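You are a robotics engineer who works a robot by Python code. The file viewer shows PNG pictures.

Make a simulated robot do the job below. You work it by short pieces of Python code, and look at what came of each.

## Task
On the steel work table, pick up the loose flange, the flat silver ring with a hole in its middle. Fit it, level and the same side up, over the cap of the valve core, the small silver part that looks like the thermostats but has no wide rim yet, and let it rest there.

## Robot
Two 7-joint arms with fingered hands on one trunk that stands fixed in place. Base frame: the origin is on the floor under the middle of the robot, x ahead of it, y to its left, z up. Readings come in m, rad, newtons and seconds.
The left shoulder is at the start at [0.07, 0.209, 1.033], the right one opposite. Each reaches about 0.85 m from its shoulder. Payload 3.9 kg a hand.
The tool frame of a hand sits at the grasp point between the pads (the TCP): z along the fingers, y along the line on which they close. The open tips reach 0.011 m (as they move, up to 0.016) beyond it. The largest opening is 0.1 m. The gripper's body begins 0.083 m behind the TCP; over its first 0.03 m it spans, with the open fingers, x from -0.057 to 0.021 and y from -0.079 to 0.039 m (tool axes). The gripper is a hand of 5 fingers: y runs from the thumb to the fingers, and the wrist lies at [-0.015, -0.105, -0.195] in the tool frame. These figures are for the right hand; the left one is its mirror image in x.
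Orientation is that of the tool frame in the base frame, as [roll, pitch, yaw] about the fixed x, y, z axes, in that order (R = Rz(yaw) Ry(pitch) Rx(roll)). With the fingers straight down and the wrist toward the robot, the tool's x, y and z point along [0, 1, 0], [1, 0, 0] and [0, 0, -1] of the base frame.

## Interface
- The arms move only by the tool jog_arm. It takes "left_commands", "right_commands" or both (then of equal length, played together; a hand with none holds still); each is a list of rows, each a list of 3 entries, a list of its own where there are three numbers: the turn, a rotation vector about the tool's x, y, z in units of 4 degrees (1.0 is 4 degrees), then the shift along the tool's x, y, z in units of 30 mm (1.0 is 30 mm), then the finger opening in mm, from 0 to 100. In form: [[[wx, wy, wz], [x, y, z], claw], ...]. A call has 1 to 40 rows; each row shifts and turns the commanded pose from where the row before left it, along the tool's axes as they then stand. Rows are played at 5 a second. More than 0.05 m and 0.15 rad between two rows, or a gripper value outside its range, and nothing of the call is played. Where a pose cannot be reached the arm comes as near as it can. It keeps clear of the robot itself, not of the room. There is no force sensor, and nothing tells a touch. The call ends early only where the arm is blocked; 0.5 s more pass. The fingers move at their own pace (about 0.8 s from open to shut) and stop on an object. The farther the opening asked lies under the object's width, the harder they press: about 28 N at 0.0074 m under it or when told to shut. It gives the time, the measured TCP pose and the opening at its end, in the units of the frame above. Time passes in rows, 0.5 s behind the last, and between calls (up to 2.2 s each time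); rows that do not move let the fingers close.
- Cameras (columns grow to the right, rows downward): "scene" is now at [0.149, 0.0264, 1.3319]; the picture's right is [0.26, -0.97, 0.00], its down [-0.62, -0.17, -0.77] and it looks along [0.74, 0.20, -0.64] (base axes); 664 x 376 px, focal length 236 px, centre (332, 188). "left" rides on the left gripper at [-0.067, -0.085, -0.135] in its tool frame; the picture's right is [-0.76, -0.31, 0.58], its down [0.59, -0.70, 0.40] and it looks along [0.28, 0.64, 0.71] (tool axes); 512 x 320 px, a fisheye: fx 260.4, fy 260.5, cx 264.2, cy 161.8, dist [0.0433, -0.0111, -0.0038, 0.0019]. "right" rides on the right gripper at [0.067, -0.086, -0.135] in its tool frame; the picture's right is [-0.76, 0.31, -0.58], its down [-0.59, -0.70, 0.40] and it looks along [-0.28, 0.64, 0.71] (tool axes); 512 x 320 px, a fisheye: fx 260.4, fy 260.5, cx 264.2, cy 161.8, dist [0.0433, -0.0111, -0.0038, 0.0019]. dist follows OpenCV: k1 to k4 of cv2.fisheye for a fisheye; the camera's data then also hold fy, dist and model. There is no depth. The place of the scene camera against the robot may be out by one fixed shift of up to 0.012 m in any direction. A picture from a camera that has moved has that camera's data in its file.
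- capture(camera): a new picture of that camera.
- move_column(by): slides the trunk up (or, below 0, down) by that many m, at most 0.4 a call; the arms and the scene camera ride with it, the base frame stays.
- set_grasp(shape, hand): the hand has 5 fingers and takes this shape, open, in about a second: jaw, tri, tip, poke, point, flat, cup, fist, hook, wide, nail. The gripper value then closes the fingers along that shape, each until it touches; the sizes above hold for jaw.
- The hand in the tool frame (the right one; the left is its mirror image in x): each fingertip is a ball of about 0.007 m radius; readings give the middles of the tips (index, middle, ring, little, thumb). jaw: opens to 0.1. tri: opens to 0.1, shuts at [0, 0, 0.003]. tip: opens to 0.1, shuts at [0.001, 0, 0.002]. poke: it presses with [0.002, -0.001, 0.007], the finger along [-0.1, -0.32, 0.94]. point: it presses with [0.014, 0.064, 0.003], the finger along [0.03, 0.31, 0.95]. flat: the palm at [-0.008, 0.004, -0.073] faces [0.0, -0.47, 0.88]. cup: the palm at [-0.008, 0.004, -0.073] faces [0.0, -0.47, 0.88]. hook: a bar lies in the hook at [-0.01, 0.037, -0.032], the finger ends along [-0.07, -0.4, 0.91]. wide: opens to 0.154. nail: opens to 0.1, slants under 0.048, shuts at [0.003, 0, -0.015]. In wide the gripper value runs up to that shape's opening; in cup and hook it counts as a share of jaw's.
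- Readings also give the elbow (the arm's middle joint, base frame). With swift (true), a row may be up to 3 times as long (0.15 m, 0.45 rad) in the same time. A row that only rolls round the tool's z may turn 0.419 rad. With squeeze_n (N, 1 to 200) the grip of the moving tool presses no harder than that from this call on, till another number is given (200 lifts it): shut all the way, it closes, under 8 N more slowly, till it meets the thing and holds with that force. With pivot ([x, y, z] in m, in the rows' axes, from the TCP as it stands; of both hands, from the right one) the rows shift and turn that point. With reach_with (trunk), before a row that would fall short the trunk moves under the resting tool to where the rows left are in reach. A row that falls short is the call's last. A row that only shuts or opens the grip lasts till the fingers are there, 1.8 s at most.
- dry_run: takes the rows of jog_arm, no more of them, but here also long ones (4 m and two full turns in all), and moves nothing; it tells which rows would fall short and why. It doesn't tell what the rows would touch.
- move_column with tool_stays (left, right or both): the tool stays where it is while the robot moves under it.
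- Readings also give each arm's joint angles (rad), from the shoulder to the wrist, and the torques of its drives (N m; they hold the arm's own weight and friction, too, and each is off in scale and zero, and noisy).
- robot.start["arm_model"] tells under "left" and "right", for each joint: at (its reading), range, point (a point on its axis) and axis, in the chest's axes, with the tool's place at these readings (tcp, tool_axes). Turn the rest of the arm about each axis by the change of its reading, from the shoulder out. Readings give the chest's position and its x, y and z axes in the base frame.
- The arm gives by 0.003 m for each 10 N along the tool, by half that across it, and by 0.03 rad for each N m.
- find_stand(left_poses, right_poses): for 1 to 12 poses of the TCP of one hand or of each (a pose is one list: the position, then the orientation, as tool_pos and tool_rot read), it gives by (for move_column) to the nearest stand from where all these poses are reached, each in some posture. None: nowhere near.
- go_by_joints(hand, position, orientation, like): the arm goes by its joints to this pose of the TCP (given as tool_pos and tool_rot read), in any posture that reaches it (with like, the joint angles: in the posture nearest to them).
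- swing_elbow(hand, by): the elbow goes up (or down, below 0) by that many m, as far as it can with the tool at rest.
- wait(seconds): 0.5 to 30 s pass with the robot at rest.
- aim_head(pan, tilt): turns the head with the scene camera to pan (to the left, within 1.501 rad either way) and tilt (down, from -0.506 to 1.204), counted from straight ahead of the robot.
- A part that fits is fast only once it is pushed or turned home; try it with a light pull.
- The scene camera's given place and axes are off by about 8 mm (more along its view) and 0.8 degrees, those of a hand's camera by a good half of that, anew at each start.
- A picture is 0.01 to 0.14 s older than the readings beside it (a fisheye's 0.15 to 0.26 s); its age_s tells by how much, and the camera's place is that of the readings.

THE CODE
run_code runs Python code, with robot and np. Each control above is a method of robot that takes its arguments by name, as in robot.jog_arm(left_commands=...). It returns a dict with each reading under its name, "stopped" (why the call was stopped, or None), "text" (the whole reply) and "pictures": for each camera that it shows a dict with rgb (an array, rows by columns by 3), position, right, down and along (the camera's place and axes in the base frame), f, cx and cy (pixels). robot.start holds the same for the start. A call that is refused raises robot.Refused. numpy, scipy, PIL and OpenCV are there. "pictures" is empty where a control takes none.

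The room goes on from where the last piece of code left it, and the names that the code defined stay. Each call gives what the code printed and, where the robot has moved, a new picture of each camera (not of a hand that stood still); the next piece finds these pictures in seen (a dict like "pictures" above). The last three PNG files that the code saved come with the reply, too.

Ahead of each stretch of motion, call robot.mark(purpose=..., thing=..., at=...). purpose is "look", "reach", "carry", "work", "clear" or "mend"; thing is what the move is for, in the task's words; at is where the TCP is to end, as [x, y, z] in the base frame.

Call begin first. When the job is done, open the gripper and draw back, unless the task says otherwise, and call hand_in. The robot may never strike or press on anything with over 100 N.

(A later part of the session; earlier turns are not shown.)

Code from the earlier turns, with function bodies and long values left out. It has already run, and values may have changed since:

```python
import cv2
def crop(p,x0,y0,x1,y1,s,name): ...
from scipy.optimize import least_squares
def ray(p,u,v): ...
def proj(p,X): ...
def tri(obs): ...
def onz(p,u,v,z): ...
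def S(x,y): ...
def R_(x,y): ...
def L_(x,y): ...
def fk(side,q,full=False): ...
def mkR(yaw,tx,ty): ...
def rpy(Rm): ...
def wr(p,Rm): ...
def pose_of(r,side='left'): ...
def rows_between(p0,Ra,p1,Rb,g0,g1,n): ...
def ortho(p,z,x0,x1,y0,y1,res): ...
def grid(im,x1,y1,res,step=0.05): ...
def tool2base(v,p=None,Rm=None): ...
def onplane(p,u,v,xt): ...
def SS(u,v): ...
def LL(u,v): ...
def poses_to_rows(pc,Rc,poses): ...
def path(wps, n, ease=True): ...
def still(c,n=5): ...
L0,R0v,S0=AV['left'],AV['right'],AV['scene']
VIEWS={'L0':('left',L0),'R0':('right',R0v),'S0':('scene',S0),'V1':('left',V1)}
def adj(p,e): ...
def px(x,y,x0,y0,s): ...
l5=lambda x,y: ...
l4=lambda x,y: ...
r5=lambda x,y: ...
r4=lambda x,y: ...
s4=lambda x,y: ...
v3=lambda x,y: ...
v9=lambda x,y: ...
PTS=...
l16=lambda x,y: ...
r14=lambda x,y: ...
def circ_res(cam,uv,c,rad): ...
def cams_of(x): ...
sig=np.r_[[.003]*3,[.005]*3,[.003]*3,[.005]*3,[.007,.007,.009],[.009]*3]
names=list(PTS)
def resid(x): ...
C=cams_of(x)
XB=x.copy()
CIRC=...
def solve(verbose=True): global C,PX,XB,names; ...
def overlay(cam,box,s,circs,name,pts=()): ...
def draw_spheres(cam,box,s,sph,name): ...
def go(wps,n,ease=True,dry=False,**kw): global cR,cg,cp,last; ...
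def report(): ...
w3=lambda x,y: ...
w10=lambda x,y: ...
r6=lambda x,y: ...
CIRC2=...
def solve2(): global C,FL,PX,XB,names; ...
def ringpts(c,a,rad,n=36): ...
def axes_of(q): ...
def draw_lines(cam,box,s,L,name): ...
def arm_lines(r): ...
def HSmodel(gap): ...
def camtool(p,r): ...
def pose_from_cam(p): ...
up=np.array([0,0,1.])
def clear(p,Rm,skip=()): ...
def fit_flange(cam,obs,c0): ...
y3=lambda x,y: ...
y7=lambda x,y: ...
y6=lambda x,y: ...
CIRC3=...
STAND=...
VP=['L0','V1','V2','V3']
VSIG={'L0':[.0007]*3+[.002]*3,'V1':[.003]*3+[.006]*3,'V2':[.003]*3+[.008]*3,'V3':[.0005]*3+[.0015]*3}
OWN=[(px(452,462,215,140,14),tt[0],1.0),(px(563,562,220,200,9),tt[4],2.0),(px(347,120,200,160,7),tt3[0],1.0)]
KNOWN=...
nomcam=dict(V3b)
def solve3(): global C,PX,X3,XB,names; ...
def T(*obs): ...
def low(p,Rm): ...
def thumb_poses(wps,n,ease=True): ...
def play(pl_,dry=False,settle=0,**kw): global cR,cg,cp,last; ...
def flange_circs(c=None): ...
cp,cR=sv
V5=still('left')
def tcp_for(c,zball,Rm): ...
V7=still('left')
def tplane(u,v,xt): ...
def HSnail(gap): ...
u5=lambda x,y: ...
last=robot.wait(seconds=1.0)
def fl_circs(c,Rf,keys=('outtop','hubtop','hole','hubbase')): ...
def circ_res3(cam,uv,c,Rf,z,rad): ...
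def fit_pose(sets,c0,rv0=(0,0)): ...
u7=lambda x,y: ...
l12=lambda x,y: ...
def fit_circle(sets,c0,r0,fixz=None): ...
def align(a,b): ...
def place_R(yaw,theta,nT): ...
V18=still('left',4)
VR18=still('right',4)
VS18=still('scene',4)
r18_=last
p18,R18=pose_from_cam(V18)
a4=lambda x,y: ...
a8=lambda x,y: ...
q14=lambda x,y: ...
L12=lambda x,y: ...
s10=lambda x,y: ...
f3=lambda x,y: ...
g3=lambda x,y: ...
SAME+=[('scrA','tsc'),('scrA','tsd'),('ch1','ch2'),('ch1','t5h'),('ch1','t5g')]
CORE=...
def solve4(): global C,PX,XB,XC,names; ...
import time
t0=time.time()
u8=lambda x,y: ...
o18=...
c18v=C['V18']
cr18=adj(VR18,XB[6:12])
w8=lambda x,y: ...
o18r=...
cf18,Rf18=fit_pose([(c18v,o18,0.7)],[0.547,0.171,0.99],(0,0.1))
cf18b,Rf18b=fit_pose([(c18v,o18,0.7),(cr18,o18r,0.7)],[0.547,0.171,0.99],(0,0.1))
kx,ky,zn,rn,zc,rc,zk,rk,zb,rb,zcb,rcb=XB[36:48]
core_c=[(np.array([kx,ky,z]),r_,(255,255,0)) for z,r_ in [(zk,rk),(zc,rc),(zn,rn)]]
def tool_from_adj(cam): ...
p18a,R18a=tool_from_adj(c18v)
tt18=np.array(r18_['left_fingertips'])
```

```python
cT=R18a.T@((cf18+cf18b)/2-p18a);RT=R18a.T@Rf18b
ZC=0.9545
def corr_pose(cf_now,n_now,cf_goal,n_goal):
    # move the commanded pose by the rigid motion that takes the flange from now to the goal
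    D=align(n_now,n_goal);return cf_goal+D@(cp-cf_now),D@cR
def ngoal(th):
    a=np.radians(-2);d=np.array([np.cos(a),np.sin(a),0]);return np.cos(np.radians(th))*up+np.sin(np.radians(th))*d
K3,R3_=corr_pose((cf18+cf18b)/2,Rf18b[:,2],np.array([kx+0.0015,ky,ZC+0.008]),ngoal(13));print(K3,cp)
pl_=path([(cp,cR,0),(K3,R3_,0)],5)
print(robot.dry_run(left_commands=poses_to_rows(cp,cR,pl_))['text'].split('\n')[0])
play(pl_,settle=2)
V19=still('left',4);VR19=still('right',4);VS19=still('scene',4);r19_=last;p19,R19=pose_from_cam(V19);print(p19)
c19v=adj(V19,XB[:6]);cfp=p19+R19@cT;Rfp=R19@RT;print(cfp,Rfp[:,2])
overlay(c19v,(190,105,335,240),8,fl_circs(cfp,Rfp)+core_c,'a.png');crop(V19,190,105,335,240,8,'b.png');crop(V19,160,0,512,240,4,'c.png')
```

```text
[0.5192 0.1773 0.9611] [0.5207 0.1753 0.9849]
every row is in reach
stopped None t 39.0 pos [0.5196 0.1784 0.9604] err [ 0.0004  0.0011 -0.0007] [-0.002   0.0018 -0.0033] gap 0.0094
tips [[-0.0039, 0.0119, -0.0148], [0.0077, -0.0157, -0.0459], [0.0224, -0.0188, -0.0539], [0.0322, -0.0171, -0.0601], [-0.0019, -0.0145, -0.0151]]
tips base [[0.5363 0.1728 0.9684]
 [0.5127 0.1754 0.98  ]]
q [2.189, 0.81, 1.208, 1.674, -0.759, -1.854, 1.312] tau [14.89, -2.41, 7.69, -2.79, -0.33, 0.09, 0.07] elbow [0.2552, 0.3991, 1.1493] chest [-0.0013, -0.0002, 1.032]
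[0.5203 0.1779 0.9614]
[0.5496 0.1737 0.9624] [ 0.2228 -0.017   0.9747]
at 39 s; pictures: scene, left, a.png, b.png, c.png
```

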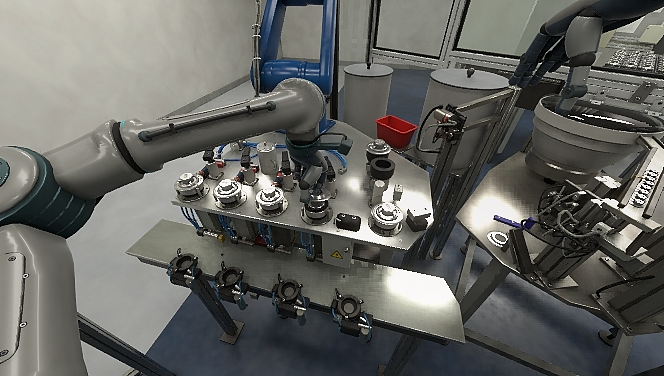

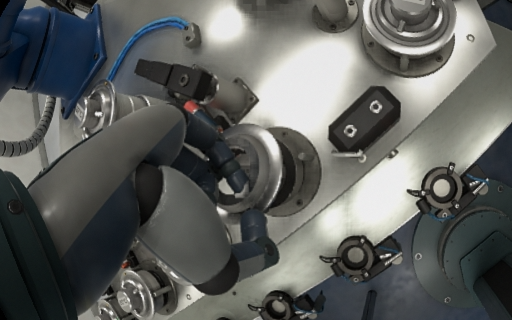

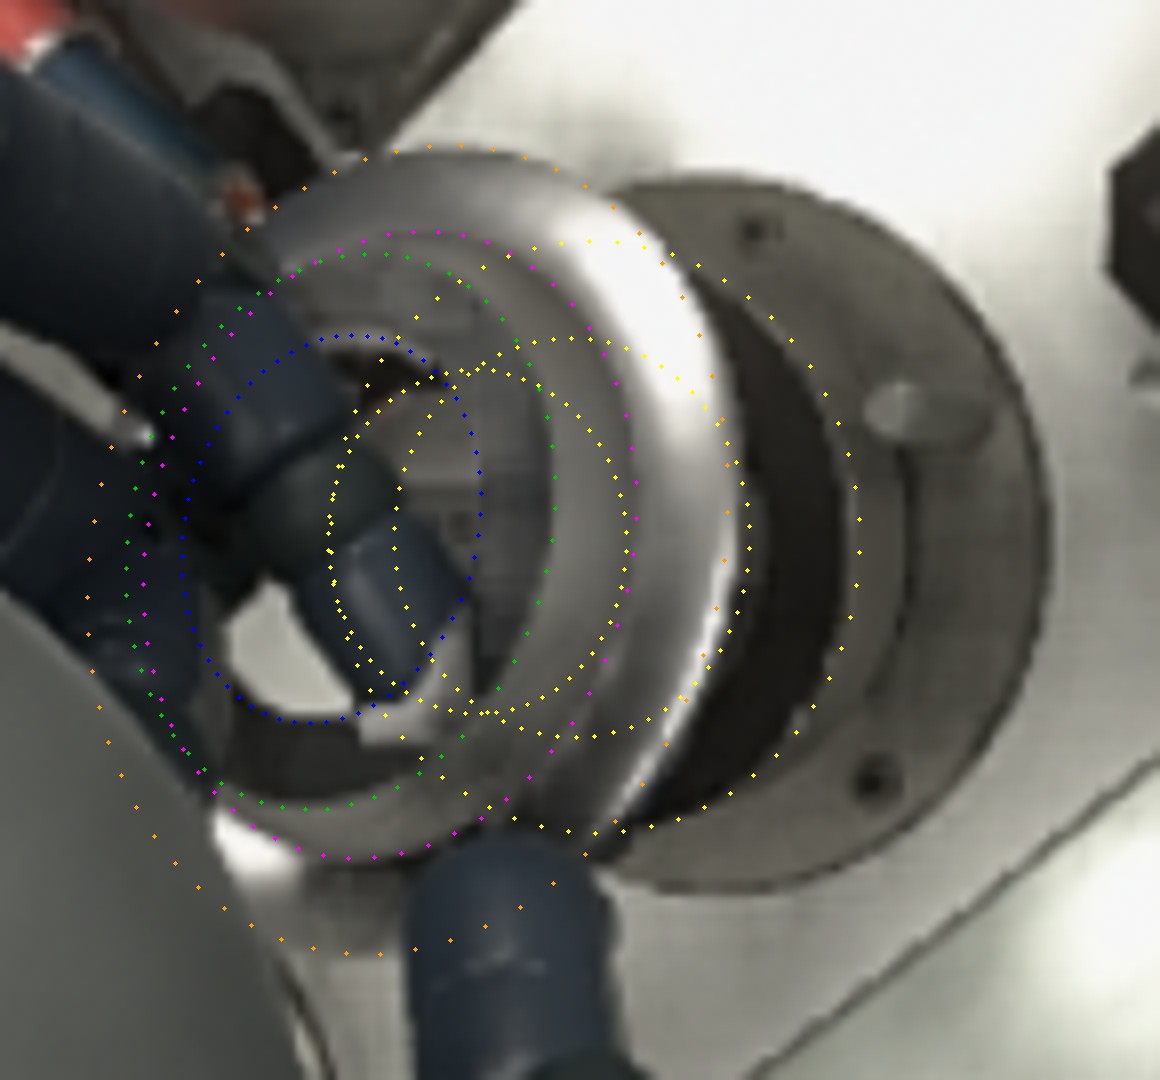

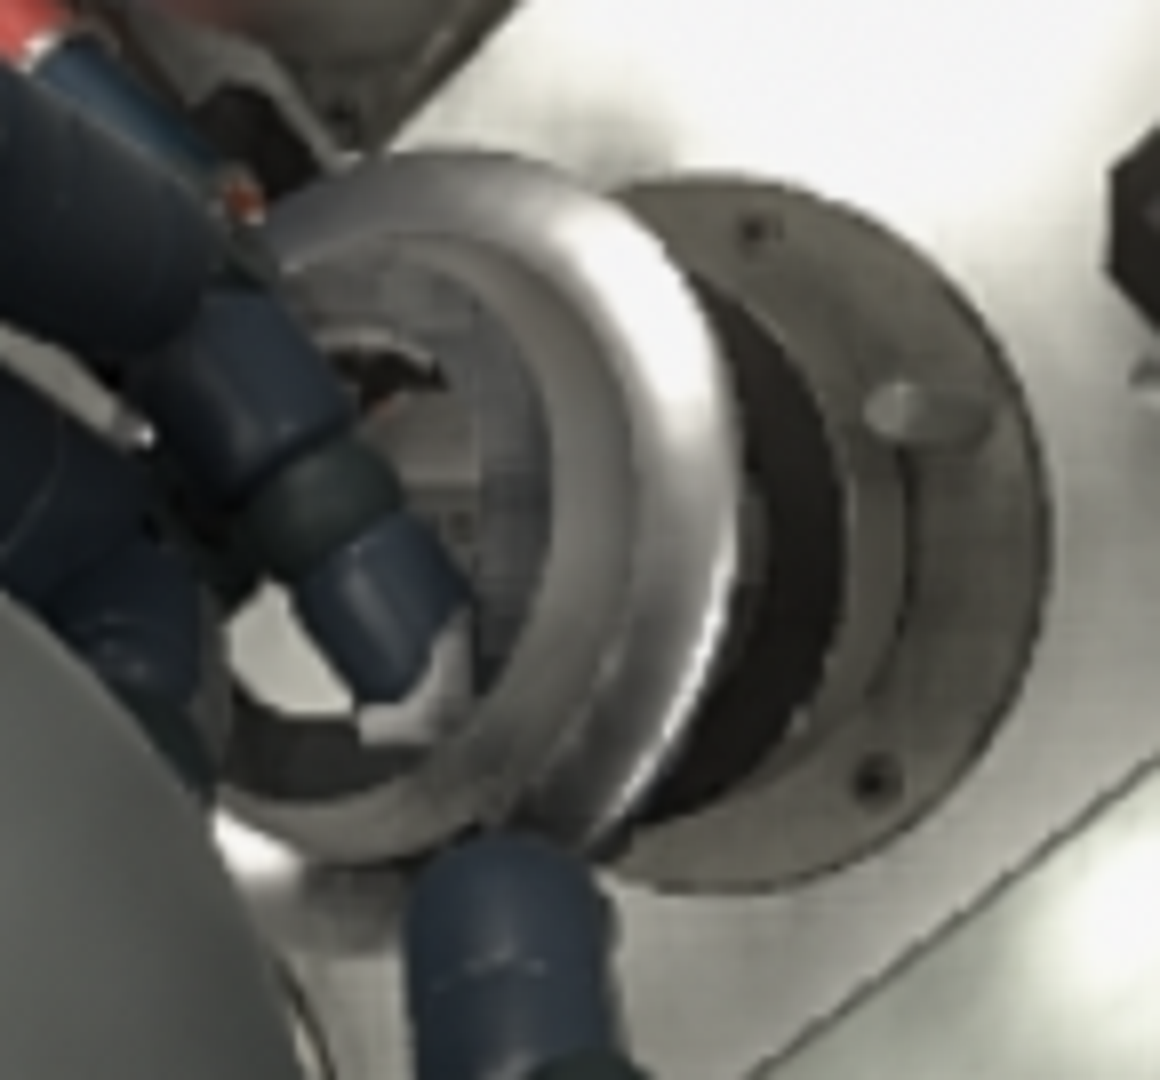

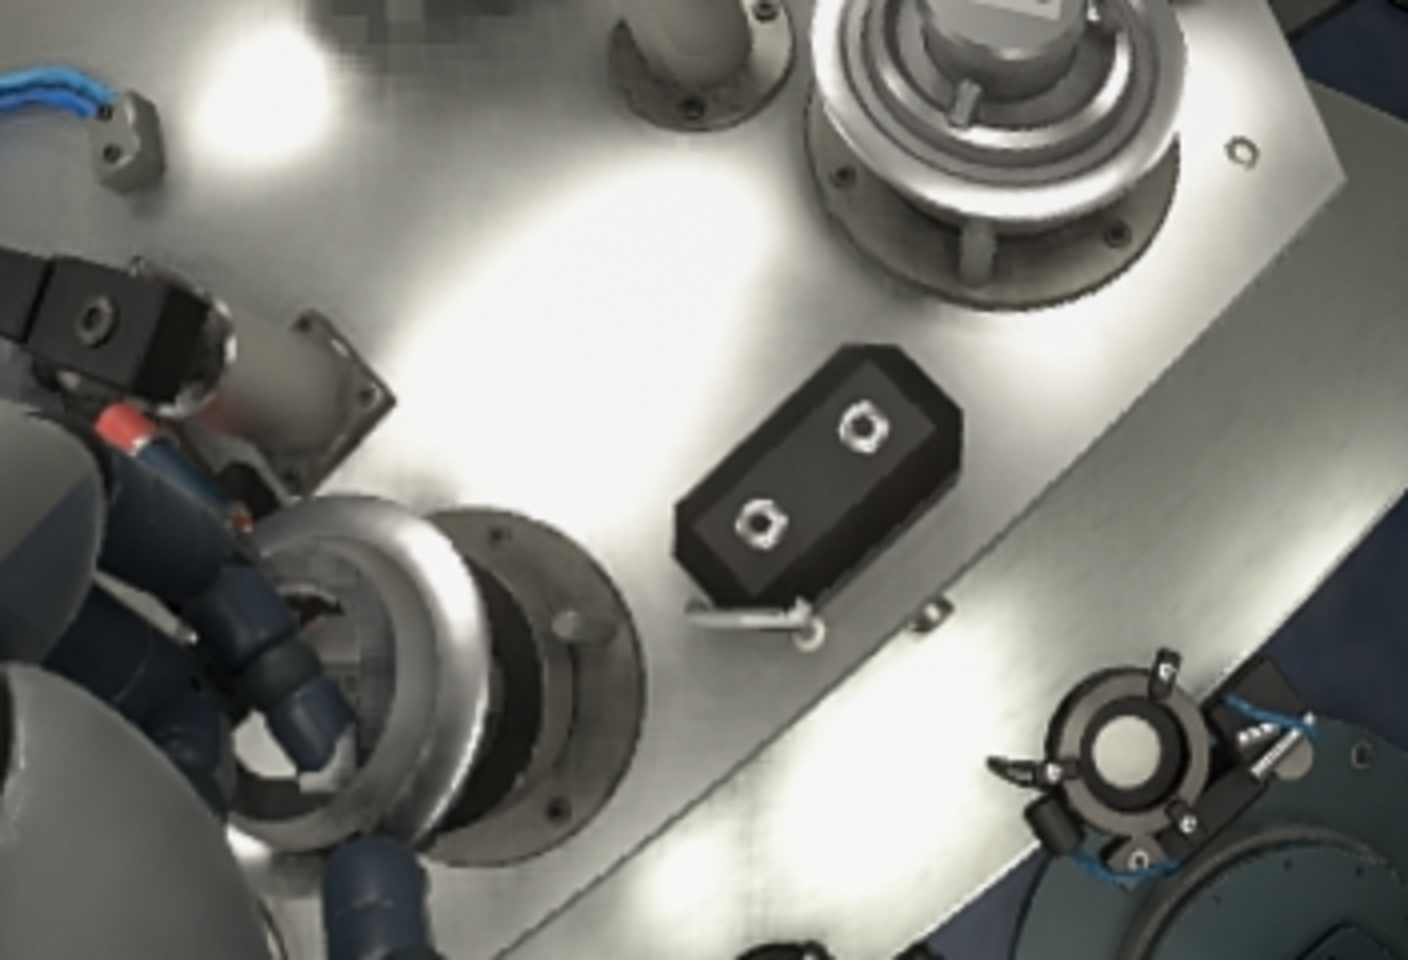

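```python
def resect(V,obs,circs={}):
    c0=adj(V,XB[:6]);sg=np.array([.002]*3+[.005]*3)
    def f(e):
        c=adj(c0,e);res=list(e/sg)
        for n,uv in obs.items():res+=list((proj(c,PX[n])[0]-uv)/0.4)
        for n,pts_ in circs.items():
            z,rad={'nest':(zn,rn),'base':(zb,rb),'cap':(zk,rk),'collar':(zc,rc)}[n]
            res+=[circ_res(c,uv,np.array([kx,ky,z]),rad)/0.6 for uv in pts_]
        return res
    s=least_squares(f,np.zeros(6),x_scale=0.001,loss='soft_l1');c=adj(c0,s.x)
    print('resect',s.x,{n:np.round(proj(c,PX[n])[0]-uv,1).tolist() for n,uv in obs.items()});return c
b4=lambda x,y:px(x,y,160,0,4);b8=lambda x,y:px(x,y,190,105,8)
c19v=resect(V19,{'bs1':b4(761,523),'bs2':b4(863,426),'cls':b4(97,321),'tsc':b4(1242,152),'tsd':b4(811,635),'t5h':b4(844,176),'t5g':b4(1115,233),'ch1':b8(872,782),'ch2':b8(755,230),'cpin':b8(890,412),'hb':b4(112,153)},
 {'nest':[b8(*a) for a in [(740,300),(810,385),(843,490),(840,600),(808,705),(745,783),(670,820)]],'base':[b8(*a) for a in [(1052,540),(1025,690),(950,805),(840,875),(720,895),(1020,390)]]})
p19a,R19a=tool_from_adj(c19v);cfp=p19a+R19a@cT;Rfp=R19a@RT;print(p19a,cp,'flange',cfp,Rfp[:,2],'rel',cfp-[kx,ky,ZC])
overlay(c19v,(190,105,335,240),8,fl_circs(cfp,Rfp,('outtop','hubtop','hole','holebot'))+core_c,'a.png')
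overlay(adj(VR19,XB[6:12]),(0,65,50,145),12,fl_circs(cfp,Rfp)+core_c,'b.png');overlay(adj(VS19,XB[12:18]),(295,170,345,220),18,fl_circs(cfp,Rfp)+core_c,'c.png')
```

```text
resect [ 0.0013 -0.0002 -0.0006  0.0018 -0.002   0.0005] {'bs1': [-0.1, -0.2], 'bs2': [0.2, 0.4], 'cls': [-0.4, -0.1], 'tsc': [-0.1, -0.0], 'tsd': [0.0, -0.0], 't5h': [-0.2, 0.4], 't5g': [0.6, 0.1], 'ch1': [0.4, -0.1], 'ch2': [0.0, 0.0], 'cpin': [-0.0, -0.5], 'hb': [-0.2, 0.3]}
[0.52   0.1768 0.9614] [0.5192 0.1773 0.9611] flange [0.5493 0.1725 0.9625] [ 0.2205 -0.0179  0.9752] rel [0.0019 0.0014 0.008 ]
at 39 s; pictures: a.png, b.png, c.png
```

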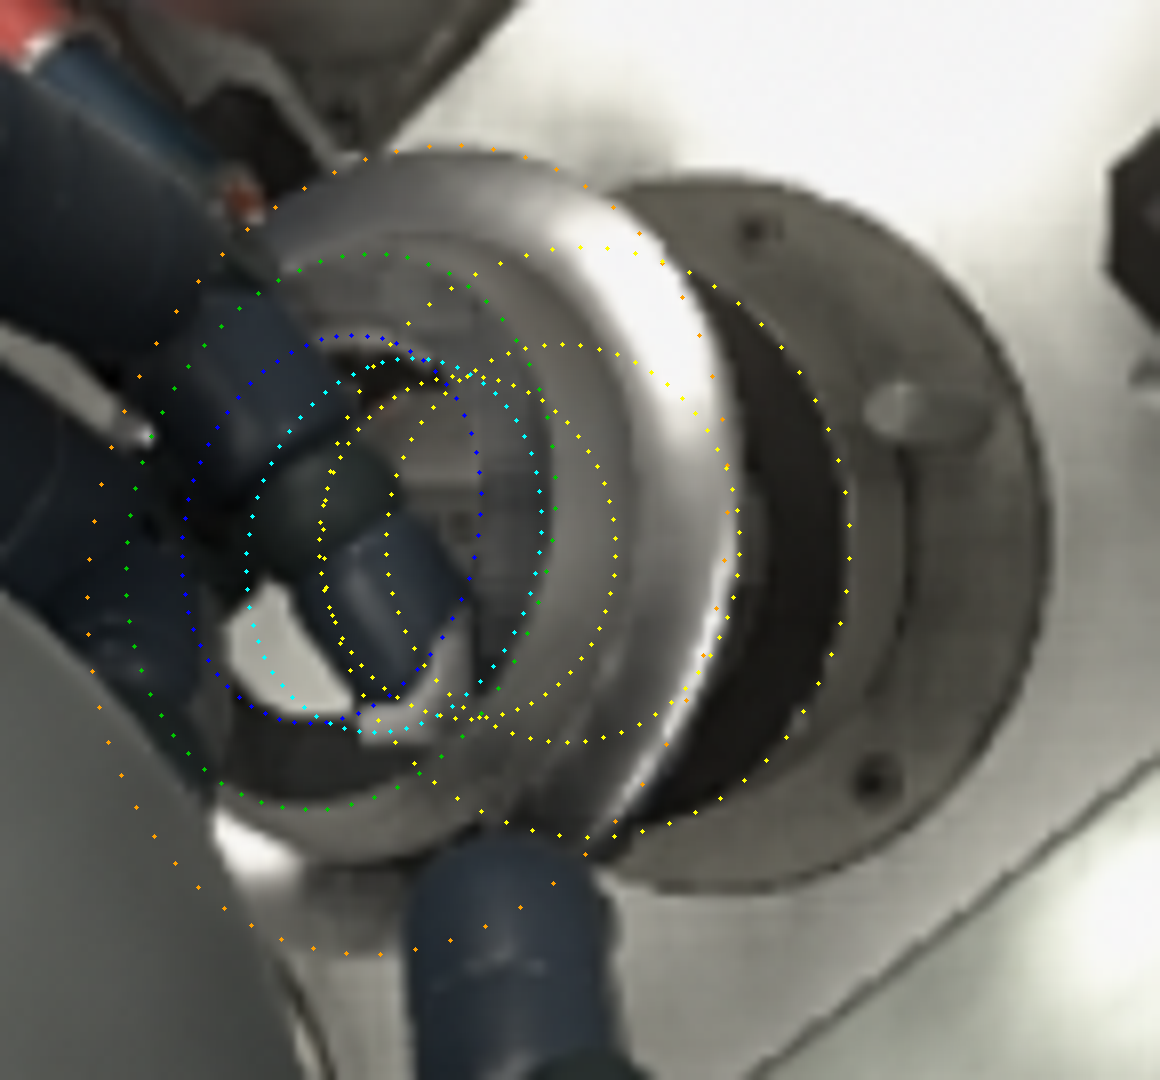

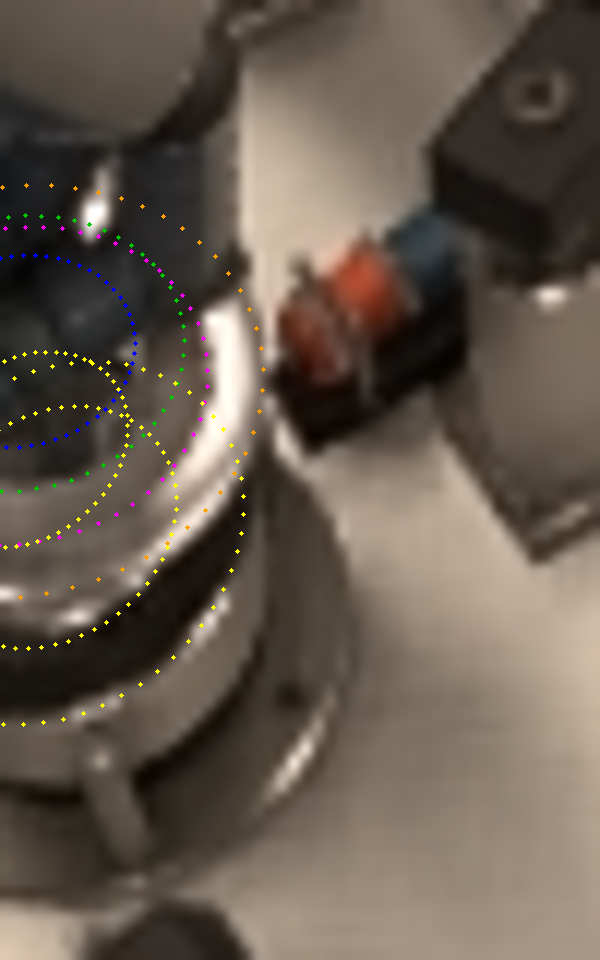

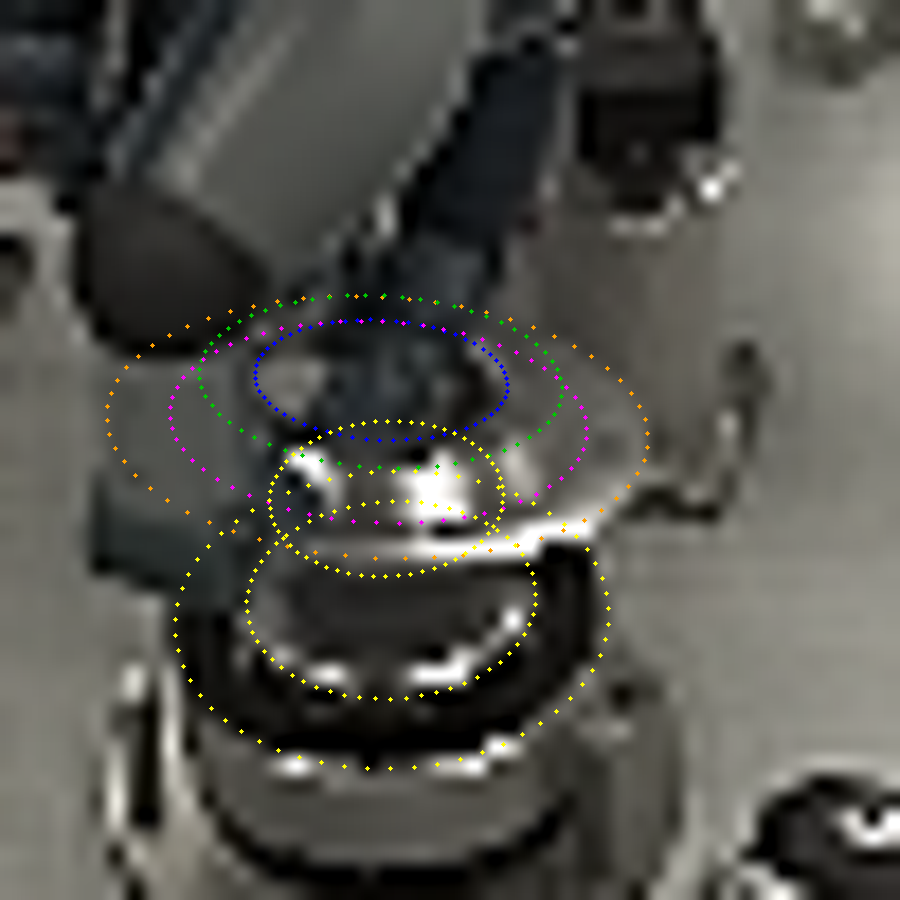

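```python
b0=cp.copy()
play([(b0+np.array(d),cR,0) for d in [(-0.0002,-0.0013,-0.0035),(-0.0006,-0.0014,-0.0065),(-0.0016,-0.0014,-0.008)]],settle=2)
V20=still('left',4);VR20=still('right',4);VS20=still('scene',4);r20_=last;p20,R20=pose_from_cam(V20);print(p20)
c20v=adj(V20,XB[:6]);cfp=p20+R20@cT;Rfp=R20@RT;print(cfp-[kx,ky,ZC],Rfp[:,2])
overlay(c20v,(190,105,335,240),8,fl_circs(cfp,Rfp)+core_c,'a.png');crop(V20,190,105,335,240,8,'b.png');crop(V20,160,0,512,240,4,'c.png')
```

```text
stopped None t 40.3 pos [0.5174 0.1771 0.9556] err [-0.0002  0.0012  0.0025] [-0.0078  0.0005 -0.006 ] gap 0.01
tips [[-0.0043, 0.0099, -0.015], [0.0077, -0.0157, -0.0459], [0.0224, -0.0188, -0.0539], [0.0322, -0.0171, -0.0601], [-0.0029, -0.0143, -0.0144]]
tips base [[0.5323 0.1711 0.9647]
 [0.5102 0.1731 0.9744]]
q [2.185, 0.819, 1.203, 1.698, -0.78, -1.831, 1.319] tau [12.98, -2.39, 6.33, -2.32, -0.13, -0.05, 0.02] elbow [0.2539, 0.4008, 1.15] chest [-0.0015, -0.0002, 1.032]
[0.5181 0.1754 0.9546]
[-0.      0.0001  0.0013] [ 0.2177 -0.0124  0.9759]
at 40 s; pictures: scene, left, a.png, b.png, c.png
```

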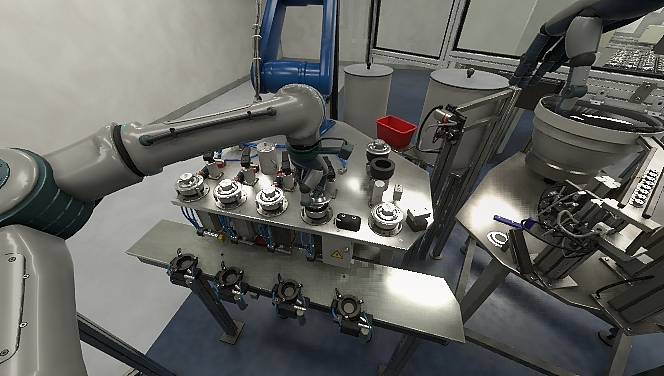

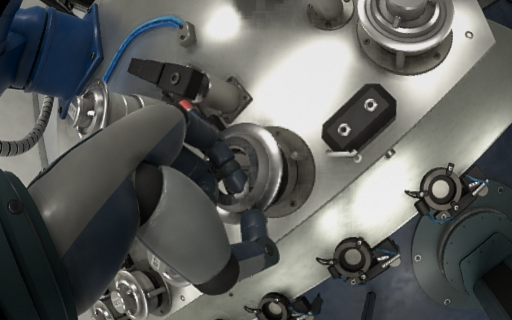

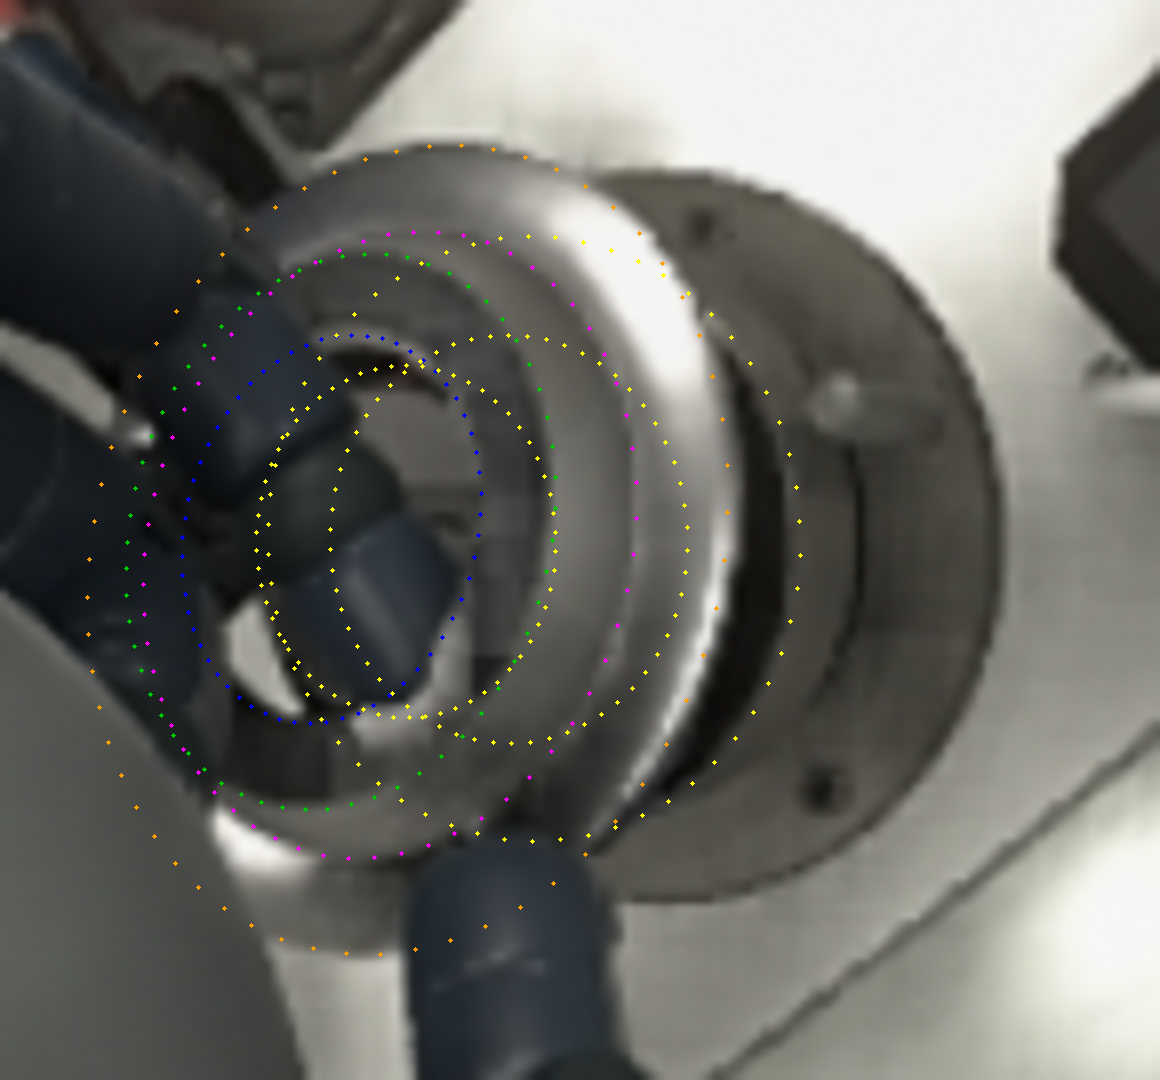

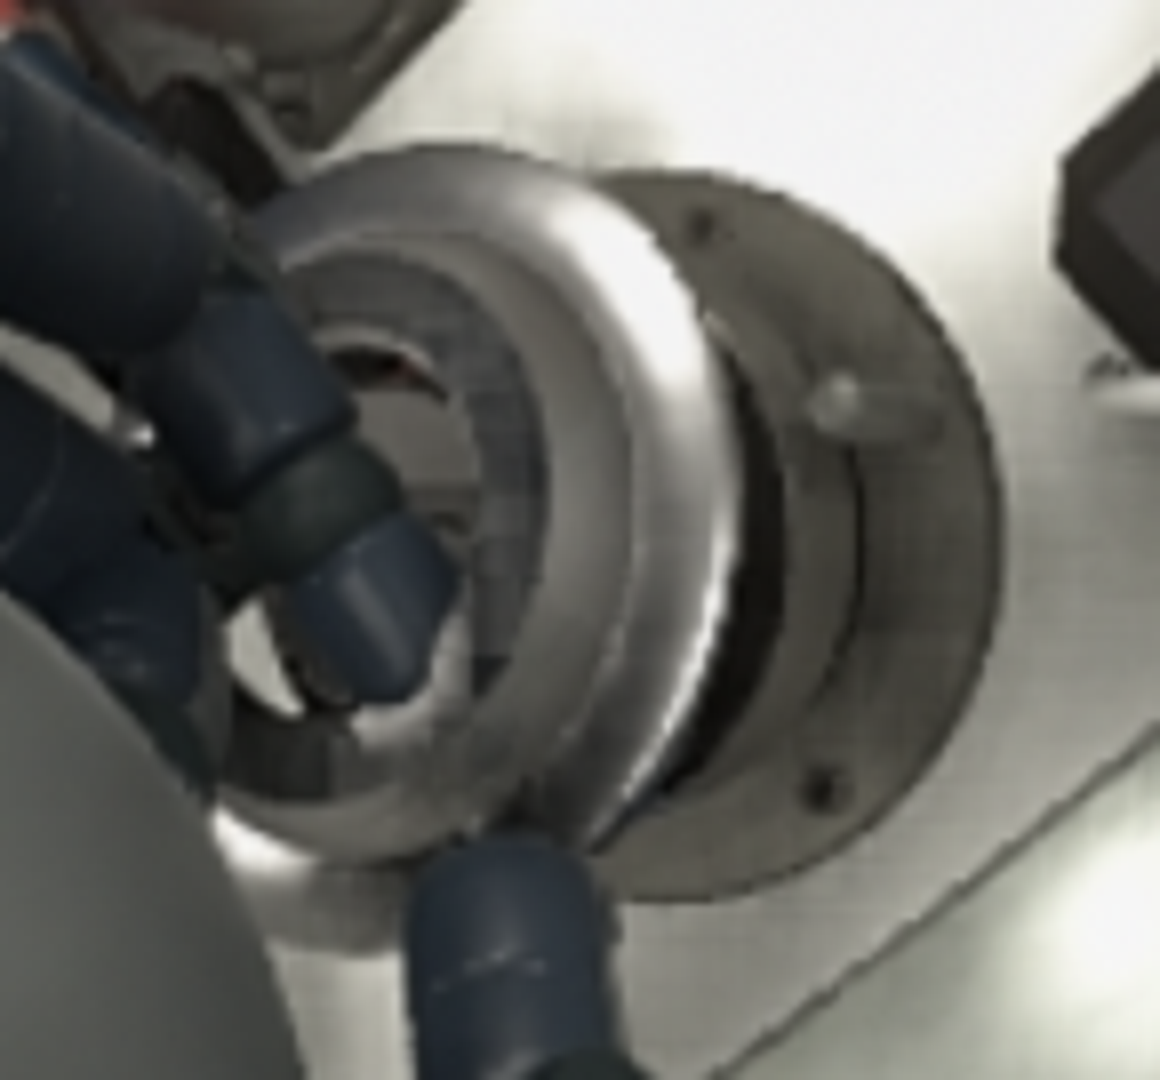

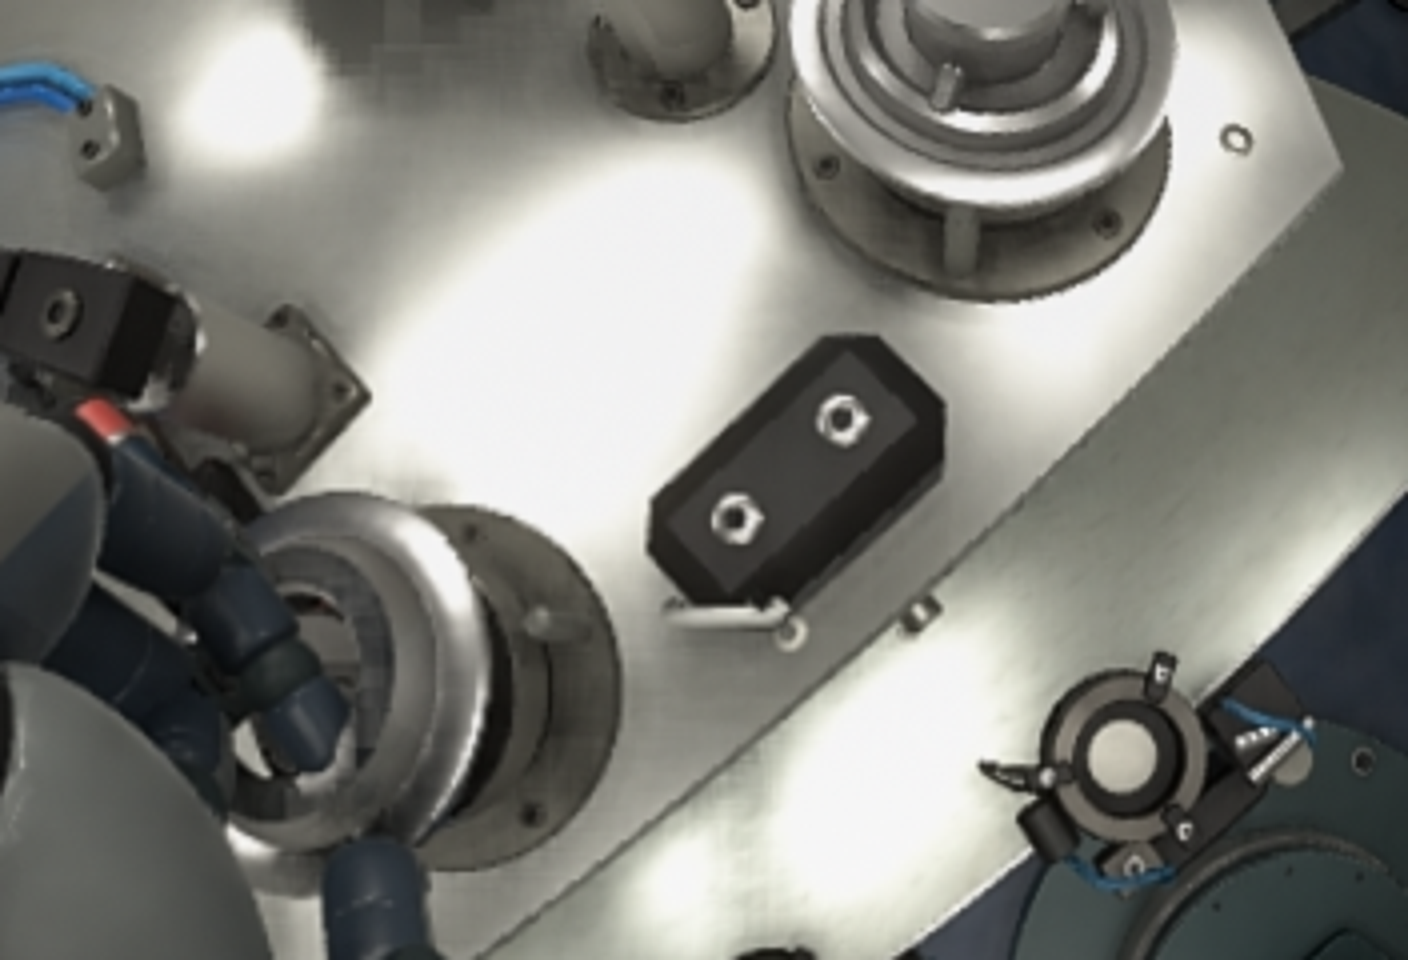

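```python
c20v=resect(V20,{'bs1':b4(736,519),'bs2':b4(842,420),'cls':b4(60,315),'tsc':b4(1236,140),'tsd':b4(791,634),'t5h':b4(827,165),'t5g':b4(1106,222),'ch1':b8(820,792),'ch2':b8(700,225),'cpin':b8(835,403),'hb':b4(91,149)},
 {'nest':[b8(*a) for a in [(745,375),(778,470),(783,570),(760,675),(715,752),(672,793)]],'base':[b8(*a) for a in [(1002,540),(978,690),(905,808),(790,885),(670,903),(972,390)]]})
p20a,R20a=tool_from_adj(c20v);cfp=p20a+R20a@cT;Rfp=R20a@RT;print(p20a,cp,'rel',cfp-[kx,ky,ZC],Rfp[:,2])
o20={'outtop':[b8(*a) for a in [(290,188),(370,152),(460,143),(560,168),(645,225),(705,320),(738,430)]],
'outbot':[b8(*a) for a in [(743,520),(725,650),(675,762),(610,835),(380,955),(300,948)]],
'hubtop':[b8(*a) for a in [(300,268),(380,250),(455,278),(515,345),(548,440),(550,540),(530,630),(485,710),(400,778),(310,802),(250,795)]],
'hole':[b8(*a) for a in [(330,330),(400,332),(455,385),(480,470),(475,570),(440,650),(380,703),(300,717),(245,697)]],
'hubbase':[b8(*a) for a in [(350,238),(430,230),(520,262),(590,340),(630,460),(630,590),(590,710),(500,810),(400,857),(310,860)]]}
cf20,Rf20=fit_pose([(c20v,o20,0.7)],cfp,(0,0.22));print('rel',cf20-[kx,ky,ZC])
for name,pts_ in [('far',[(350,392),(390,388),(440,400)]),('left',[(267,603),(277,645),(300,692)])]:
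    for z in [0.9536,0.955]:print(name,z,[np.round(onz(c20v,*b8(*a),z)[:2]-[kx,ky],4).tolist()+[round(float(np.hypot(*(onz(c20v,*b8(*a),z)[:2]-[kx,ky]))),4)] for a in pts_])
overlay(c20v,(205,135,275,205),15,fl_circs(cf20,Rf20,('hubtop','hole','holebot'))+core_c[:1],'a.png');crop(V20,205,135,275,205,15,'b.png')
overlay(adj(VS20,XB[12:18]),(295,170,345,220),18,fl_circs(cf20,Rf20)+core_c,'c.png')
```

```text
resect [ 0.0017 -0.0003 -0.0003  0.0006 -0.0036 -0.0002] {'bs1': [-0.1, -0.3], 'bs2': [0.0, -0.0], 'cls': [-0.2, -0.5], 'tsc': [-0.1, -0.0], 'tsd': [0.1, 0.3], 't5h': [-0.4, 0.5], 't5g': [0.3, 0.2], 'ch1': [0.3, -0.3], 'ch2': [0.4, 0.1], 'cpin': [-0.5, 0.3], 'hb': [-0.4, 0.1]}
[0.5177 0.1743 0.9544] [0.5176 0.1759 0.9531] rel [-0.0005 -0.001   0.0012] [ 0.215  -0.0147  0.9765]
c [0.5468 0.1696 0.9568] normal [ 0.2064 -0.0328  0.9779] tilt [ 1.8908 11.916 ] rms 0.8948760243856814 sd [0.0004 0.0004 0.0008 0.0273 0.0156]
rel [-0.0006 -0.0015  0.0023]
far 0.9536 [[0.0129, -0.0055, 0.014], [0.0104, -0.0088, 0.0137], [0.0063, -0.012, 0.0136]]
far 0.955 [[0.0122, -0.0061, 0.0137], [0.0098, -0.0095, 0.0136], [0.0057, -0.0126, 0.0138]]
left 0.9536 [[0.0041, 0.0133, 0.0139], [0.0005, 0.0148, 0.0148], [-0.0042, 0.0155, 0.016]]
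left 0.955 [[0.0035, 0.0124, 0.0129], [-0.0, 0.014, 0.014], [-0.0047, 0.0146, 0.0154]]
at 40 s; pictures: a.png, b.png, c.png
```

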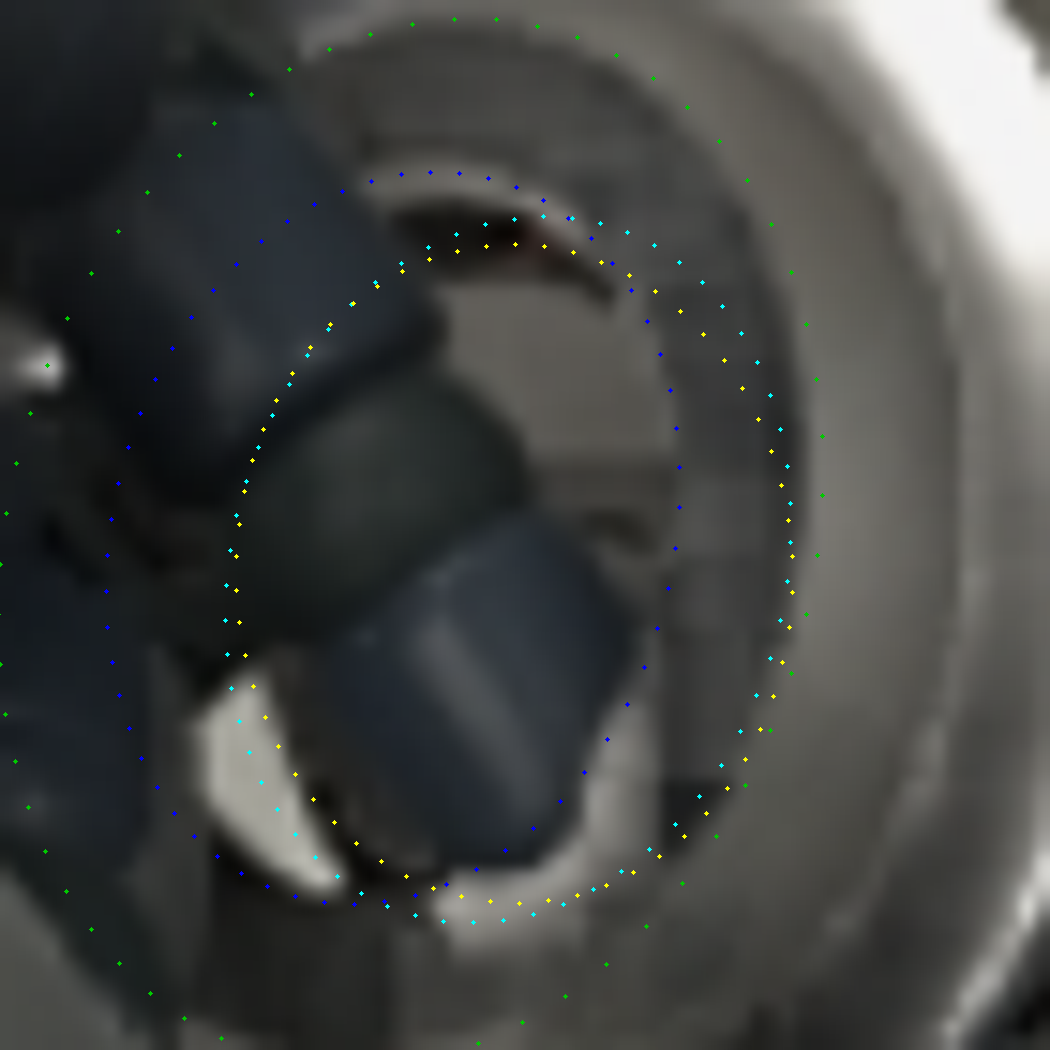

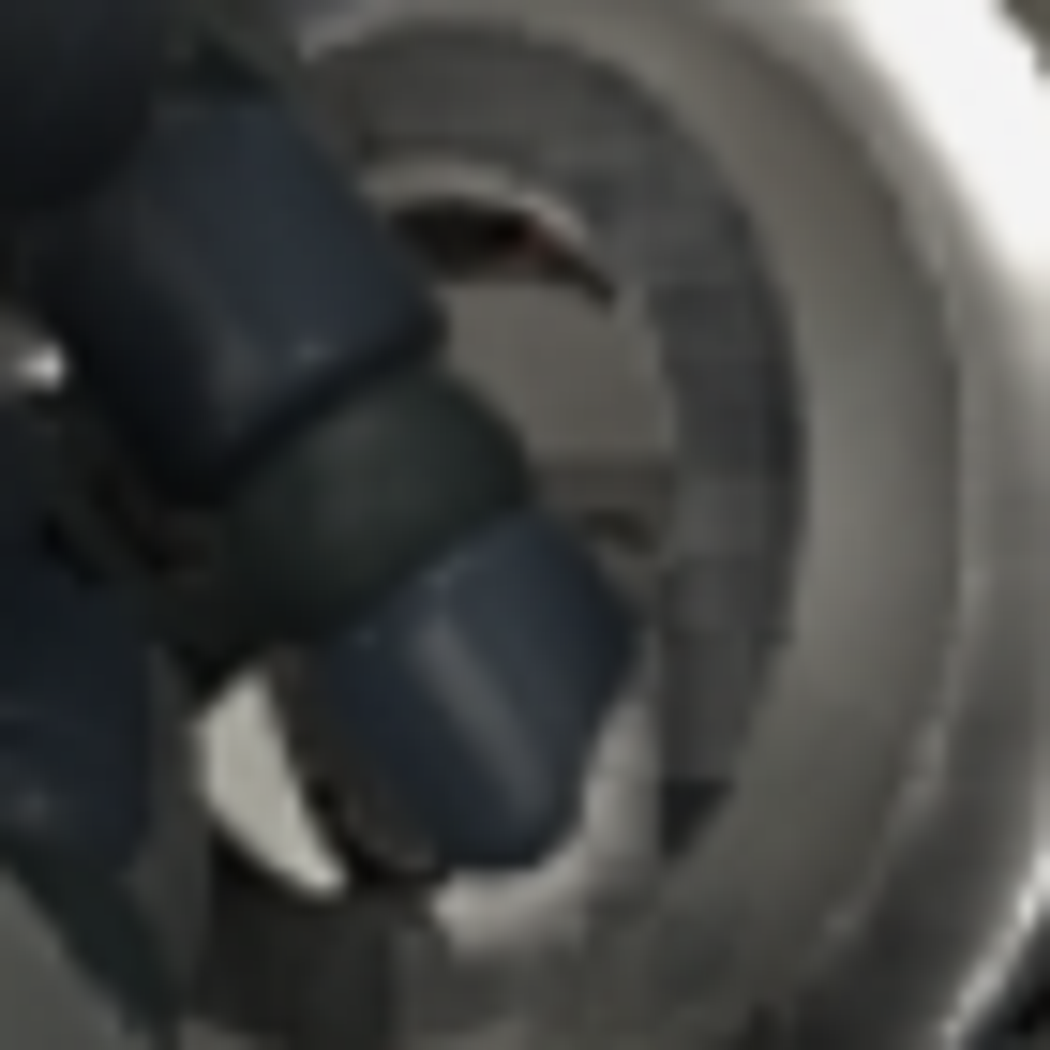

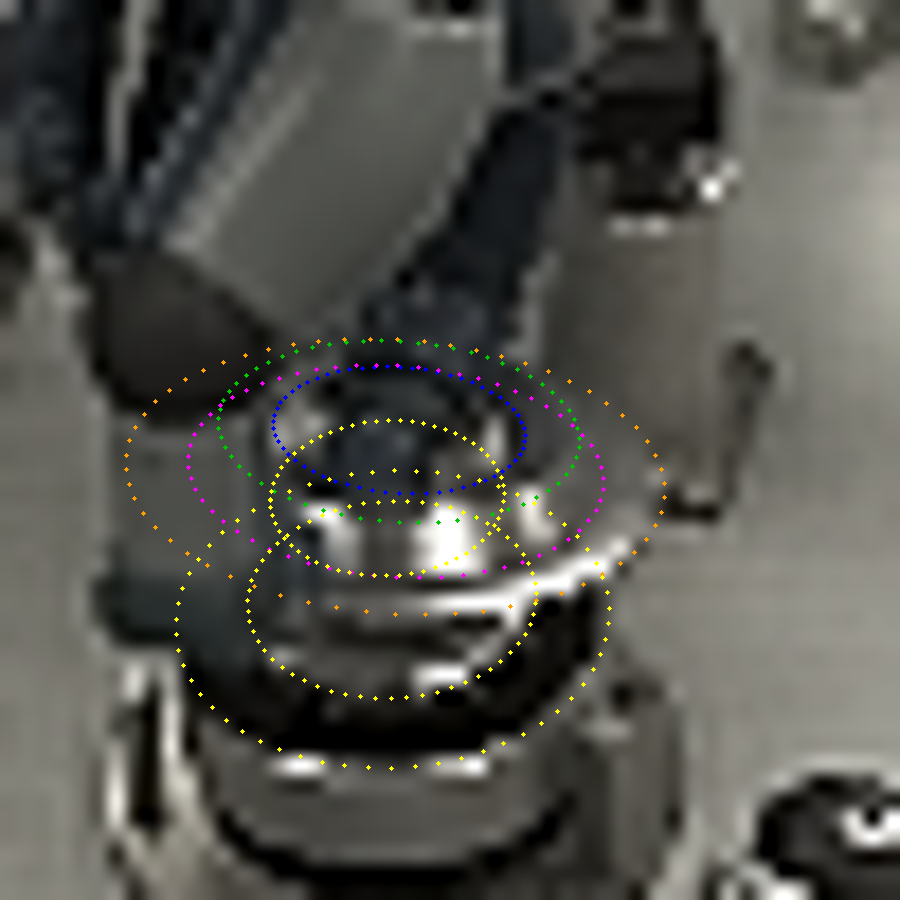

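```python
play([(cp+np.array([0.0003,0.0012,0.0012]),cR,0)],settle=2)
V21=still('left',4);r21_=last
# track the landmarks from the last view
def track(Va,Vb,uv,h=6):
    ga=cv2.cvtColor(Va['rgb'],cv2.COLOR_RGB2GRAY);gb=cv2.cvtColor(Vb['rgb'],cv2.COLOR_RGB2GRAY)
    q,st,er=cv2.calcOpticalFlowPyrLK(ga,gb,np.float32([uv]),None,winSize=(2*h+1,2*h+1),maxLevel=1);return tuple(q[0])
LM20={'bs1':b4(736,519),'bs2':b4(842,420),'cls':b4(60,315),'tsc':b4(1236,140),'tsd':b4(791,634),'t5h':b4(827,165),'t5g':b4(1106,222),'ch1':b8(820,792),'ch2':b8(700,225),'cpin':b8(835,403),'hb':b4(91,149)}
LM21={n:track(V20,V21,uv,5) for n,uv in LM20.items()};print({n:np.round(np.subtract(LM21[n],LM20[n]),1).tolist() for n in LM20})
c21v=resect(V21,LM21);p21a,R21a=tool_from_adj(c21v);c20c=resect(V20,LM20);p20c,R20c=tool_from_adj(c20c)
cT2=R20a.T@((cf20+cfp)/2-p20a)
print('rel now',p21a+R21a@cT2-[kx,ky,ZC],'before',p20c+R20c@cT2-[kx,ky,ZC])
overlay(c21v,(205,135,275,205),15,fl_circs(p21a+R21a@cT2,R21a@RT,('hubtop','hole','holebot'))+core_c[:1],'a.png')
```

```text
stopped None t 41.0 pos [0.5183 0.1764 0.9552] err [ 0.0004 -0.0007  0.0009] [-0.0062  0.0017 -0.001 ] gap 0.0096
tips [[-0.0033, 0.0113, -0.0147], [0.0083, -0.0156, -0.0475], [0.0224, -0.0188, -0.0539], [0.0322, -0.0171, -0.0601], [-0.003, -0.0146, -0.0159]]
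tips base [[0.5344 0.1714 0.9635]
 [0.5114 0.1722 0.9755]]
q [2.187, 0.82, 1.201, 1.698, -0.777, -1.834, 1.316] tau [14.2, -2.52, 7.03, -3.08, -0.23, -0.13, 0.02] elbow [0.2539, 0.402, 1.1505] chest [-0.0014, -0.0002, 1.032]
{'bs1': [0.4, -1.2], 'bs2': [0.4, -1.1], 'cls': [0.4, -0.9], 'tsc': [-0.1, -0.9], 'tsd': [0.3, -1.2], 't5h': [0.2, -1.0], 't5g': [-0.1, -1.0], 'ch1': [0.5, -1.1], 'ch2': [-1.0, -0.5], 'cpin': [0.4, -0.9], 'hb': [0.2, -0.6]}
resect [ 0.0011 -0.0012 -0.0012  0.0017 -0.003   0.0006] {'bs1': [-0.1, -0.2], 'bs2': [0.0, 0.1], 'cls': [-0.1, -0.3], 'tsc': [-0.1, -0.1], 'tsd': [0.1, 0.3], 't5h': [-0.4, 0.6], 't5g': [0.4, 0.2], 'ch1': [0.4, -0.3], 'ch2': [1.9, -0.3], 'cpin': [-0.4, 0.2], 'hb': [-0.5, 0.1]}
resect [ 0.0015 -0.0005 -0.0005 -0.0008 -0.0033  0.0004] {'bs1': [-0.1, -0.3], 'bs2': [0.0, 0.0], 'cls': [-0.1, -0.5], 'tsc': [-0.1, -0.0], 'tsd': [0.1, 0.2], 't5h': [-0.4, 0.4], 't5g': [0.3, 0.1], 'ch1': [0.5, -0.5], 'ch2': [0.5, 0.0], 'cpin': [-0.4, 0.3], 'hb': [-0.4, 0.0]}
rel now [-0.0008 -0.0006  0.0022] before [-0.0005 -0.0012  0.002 ]
at 41 s; pictures: scene, a.png
```

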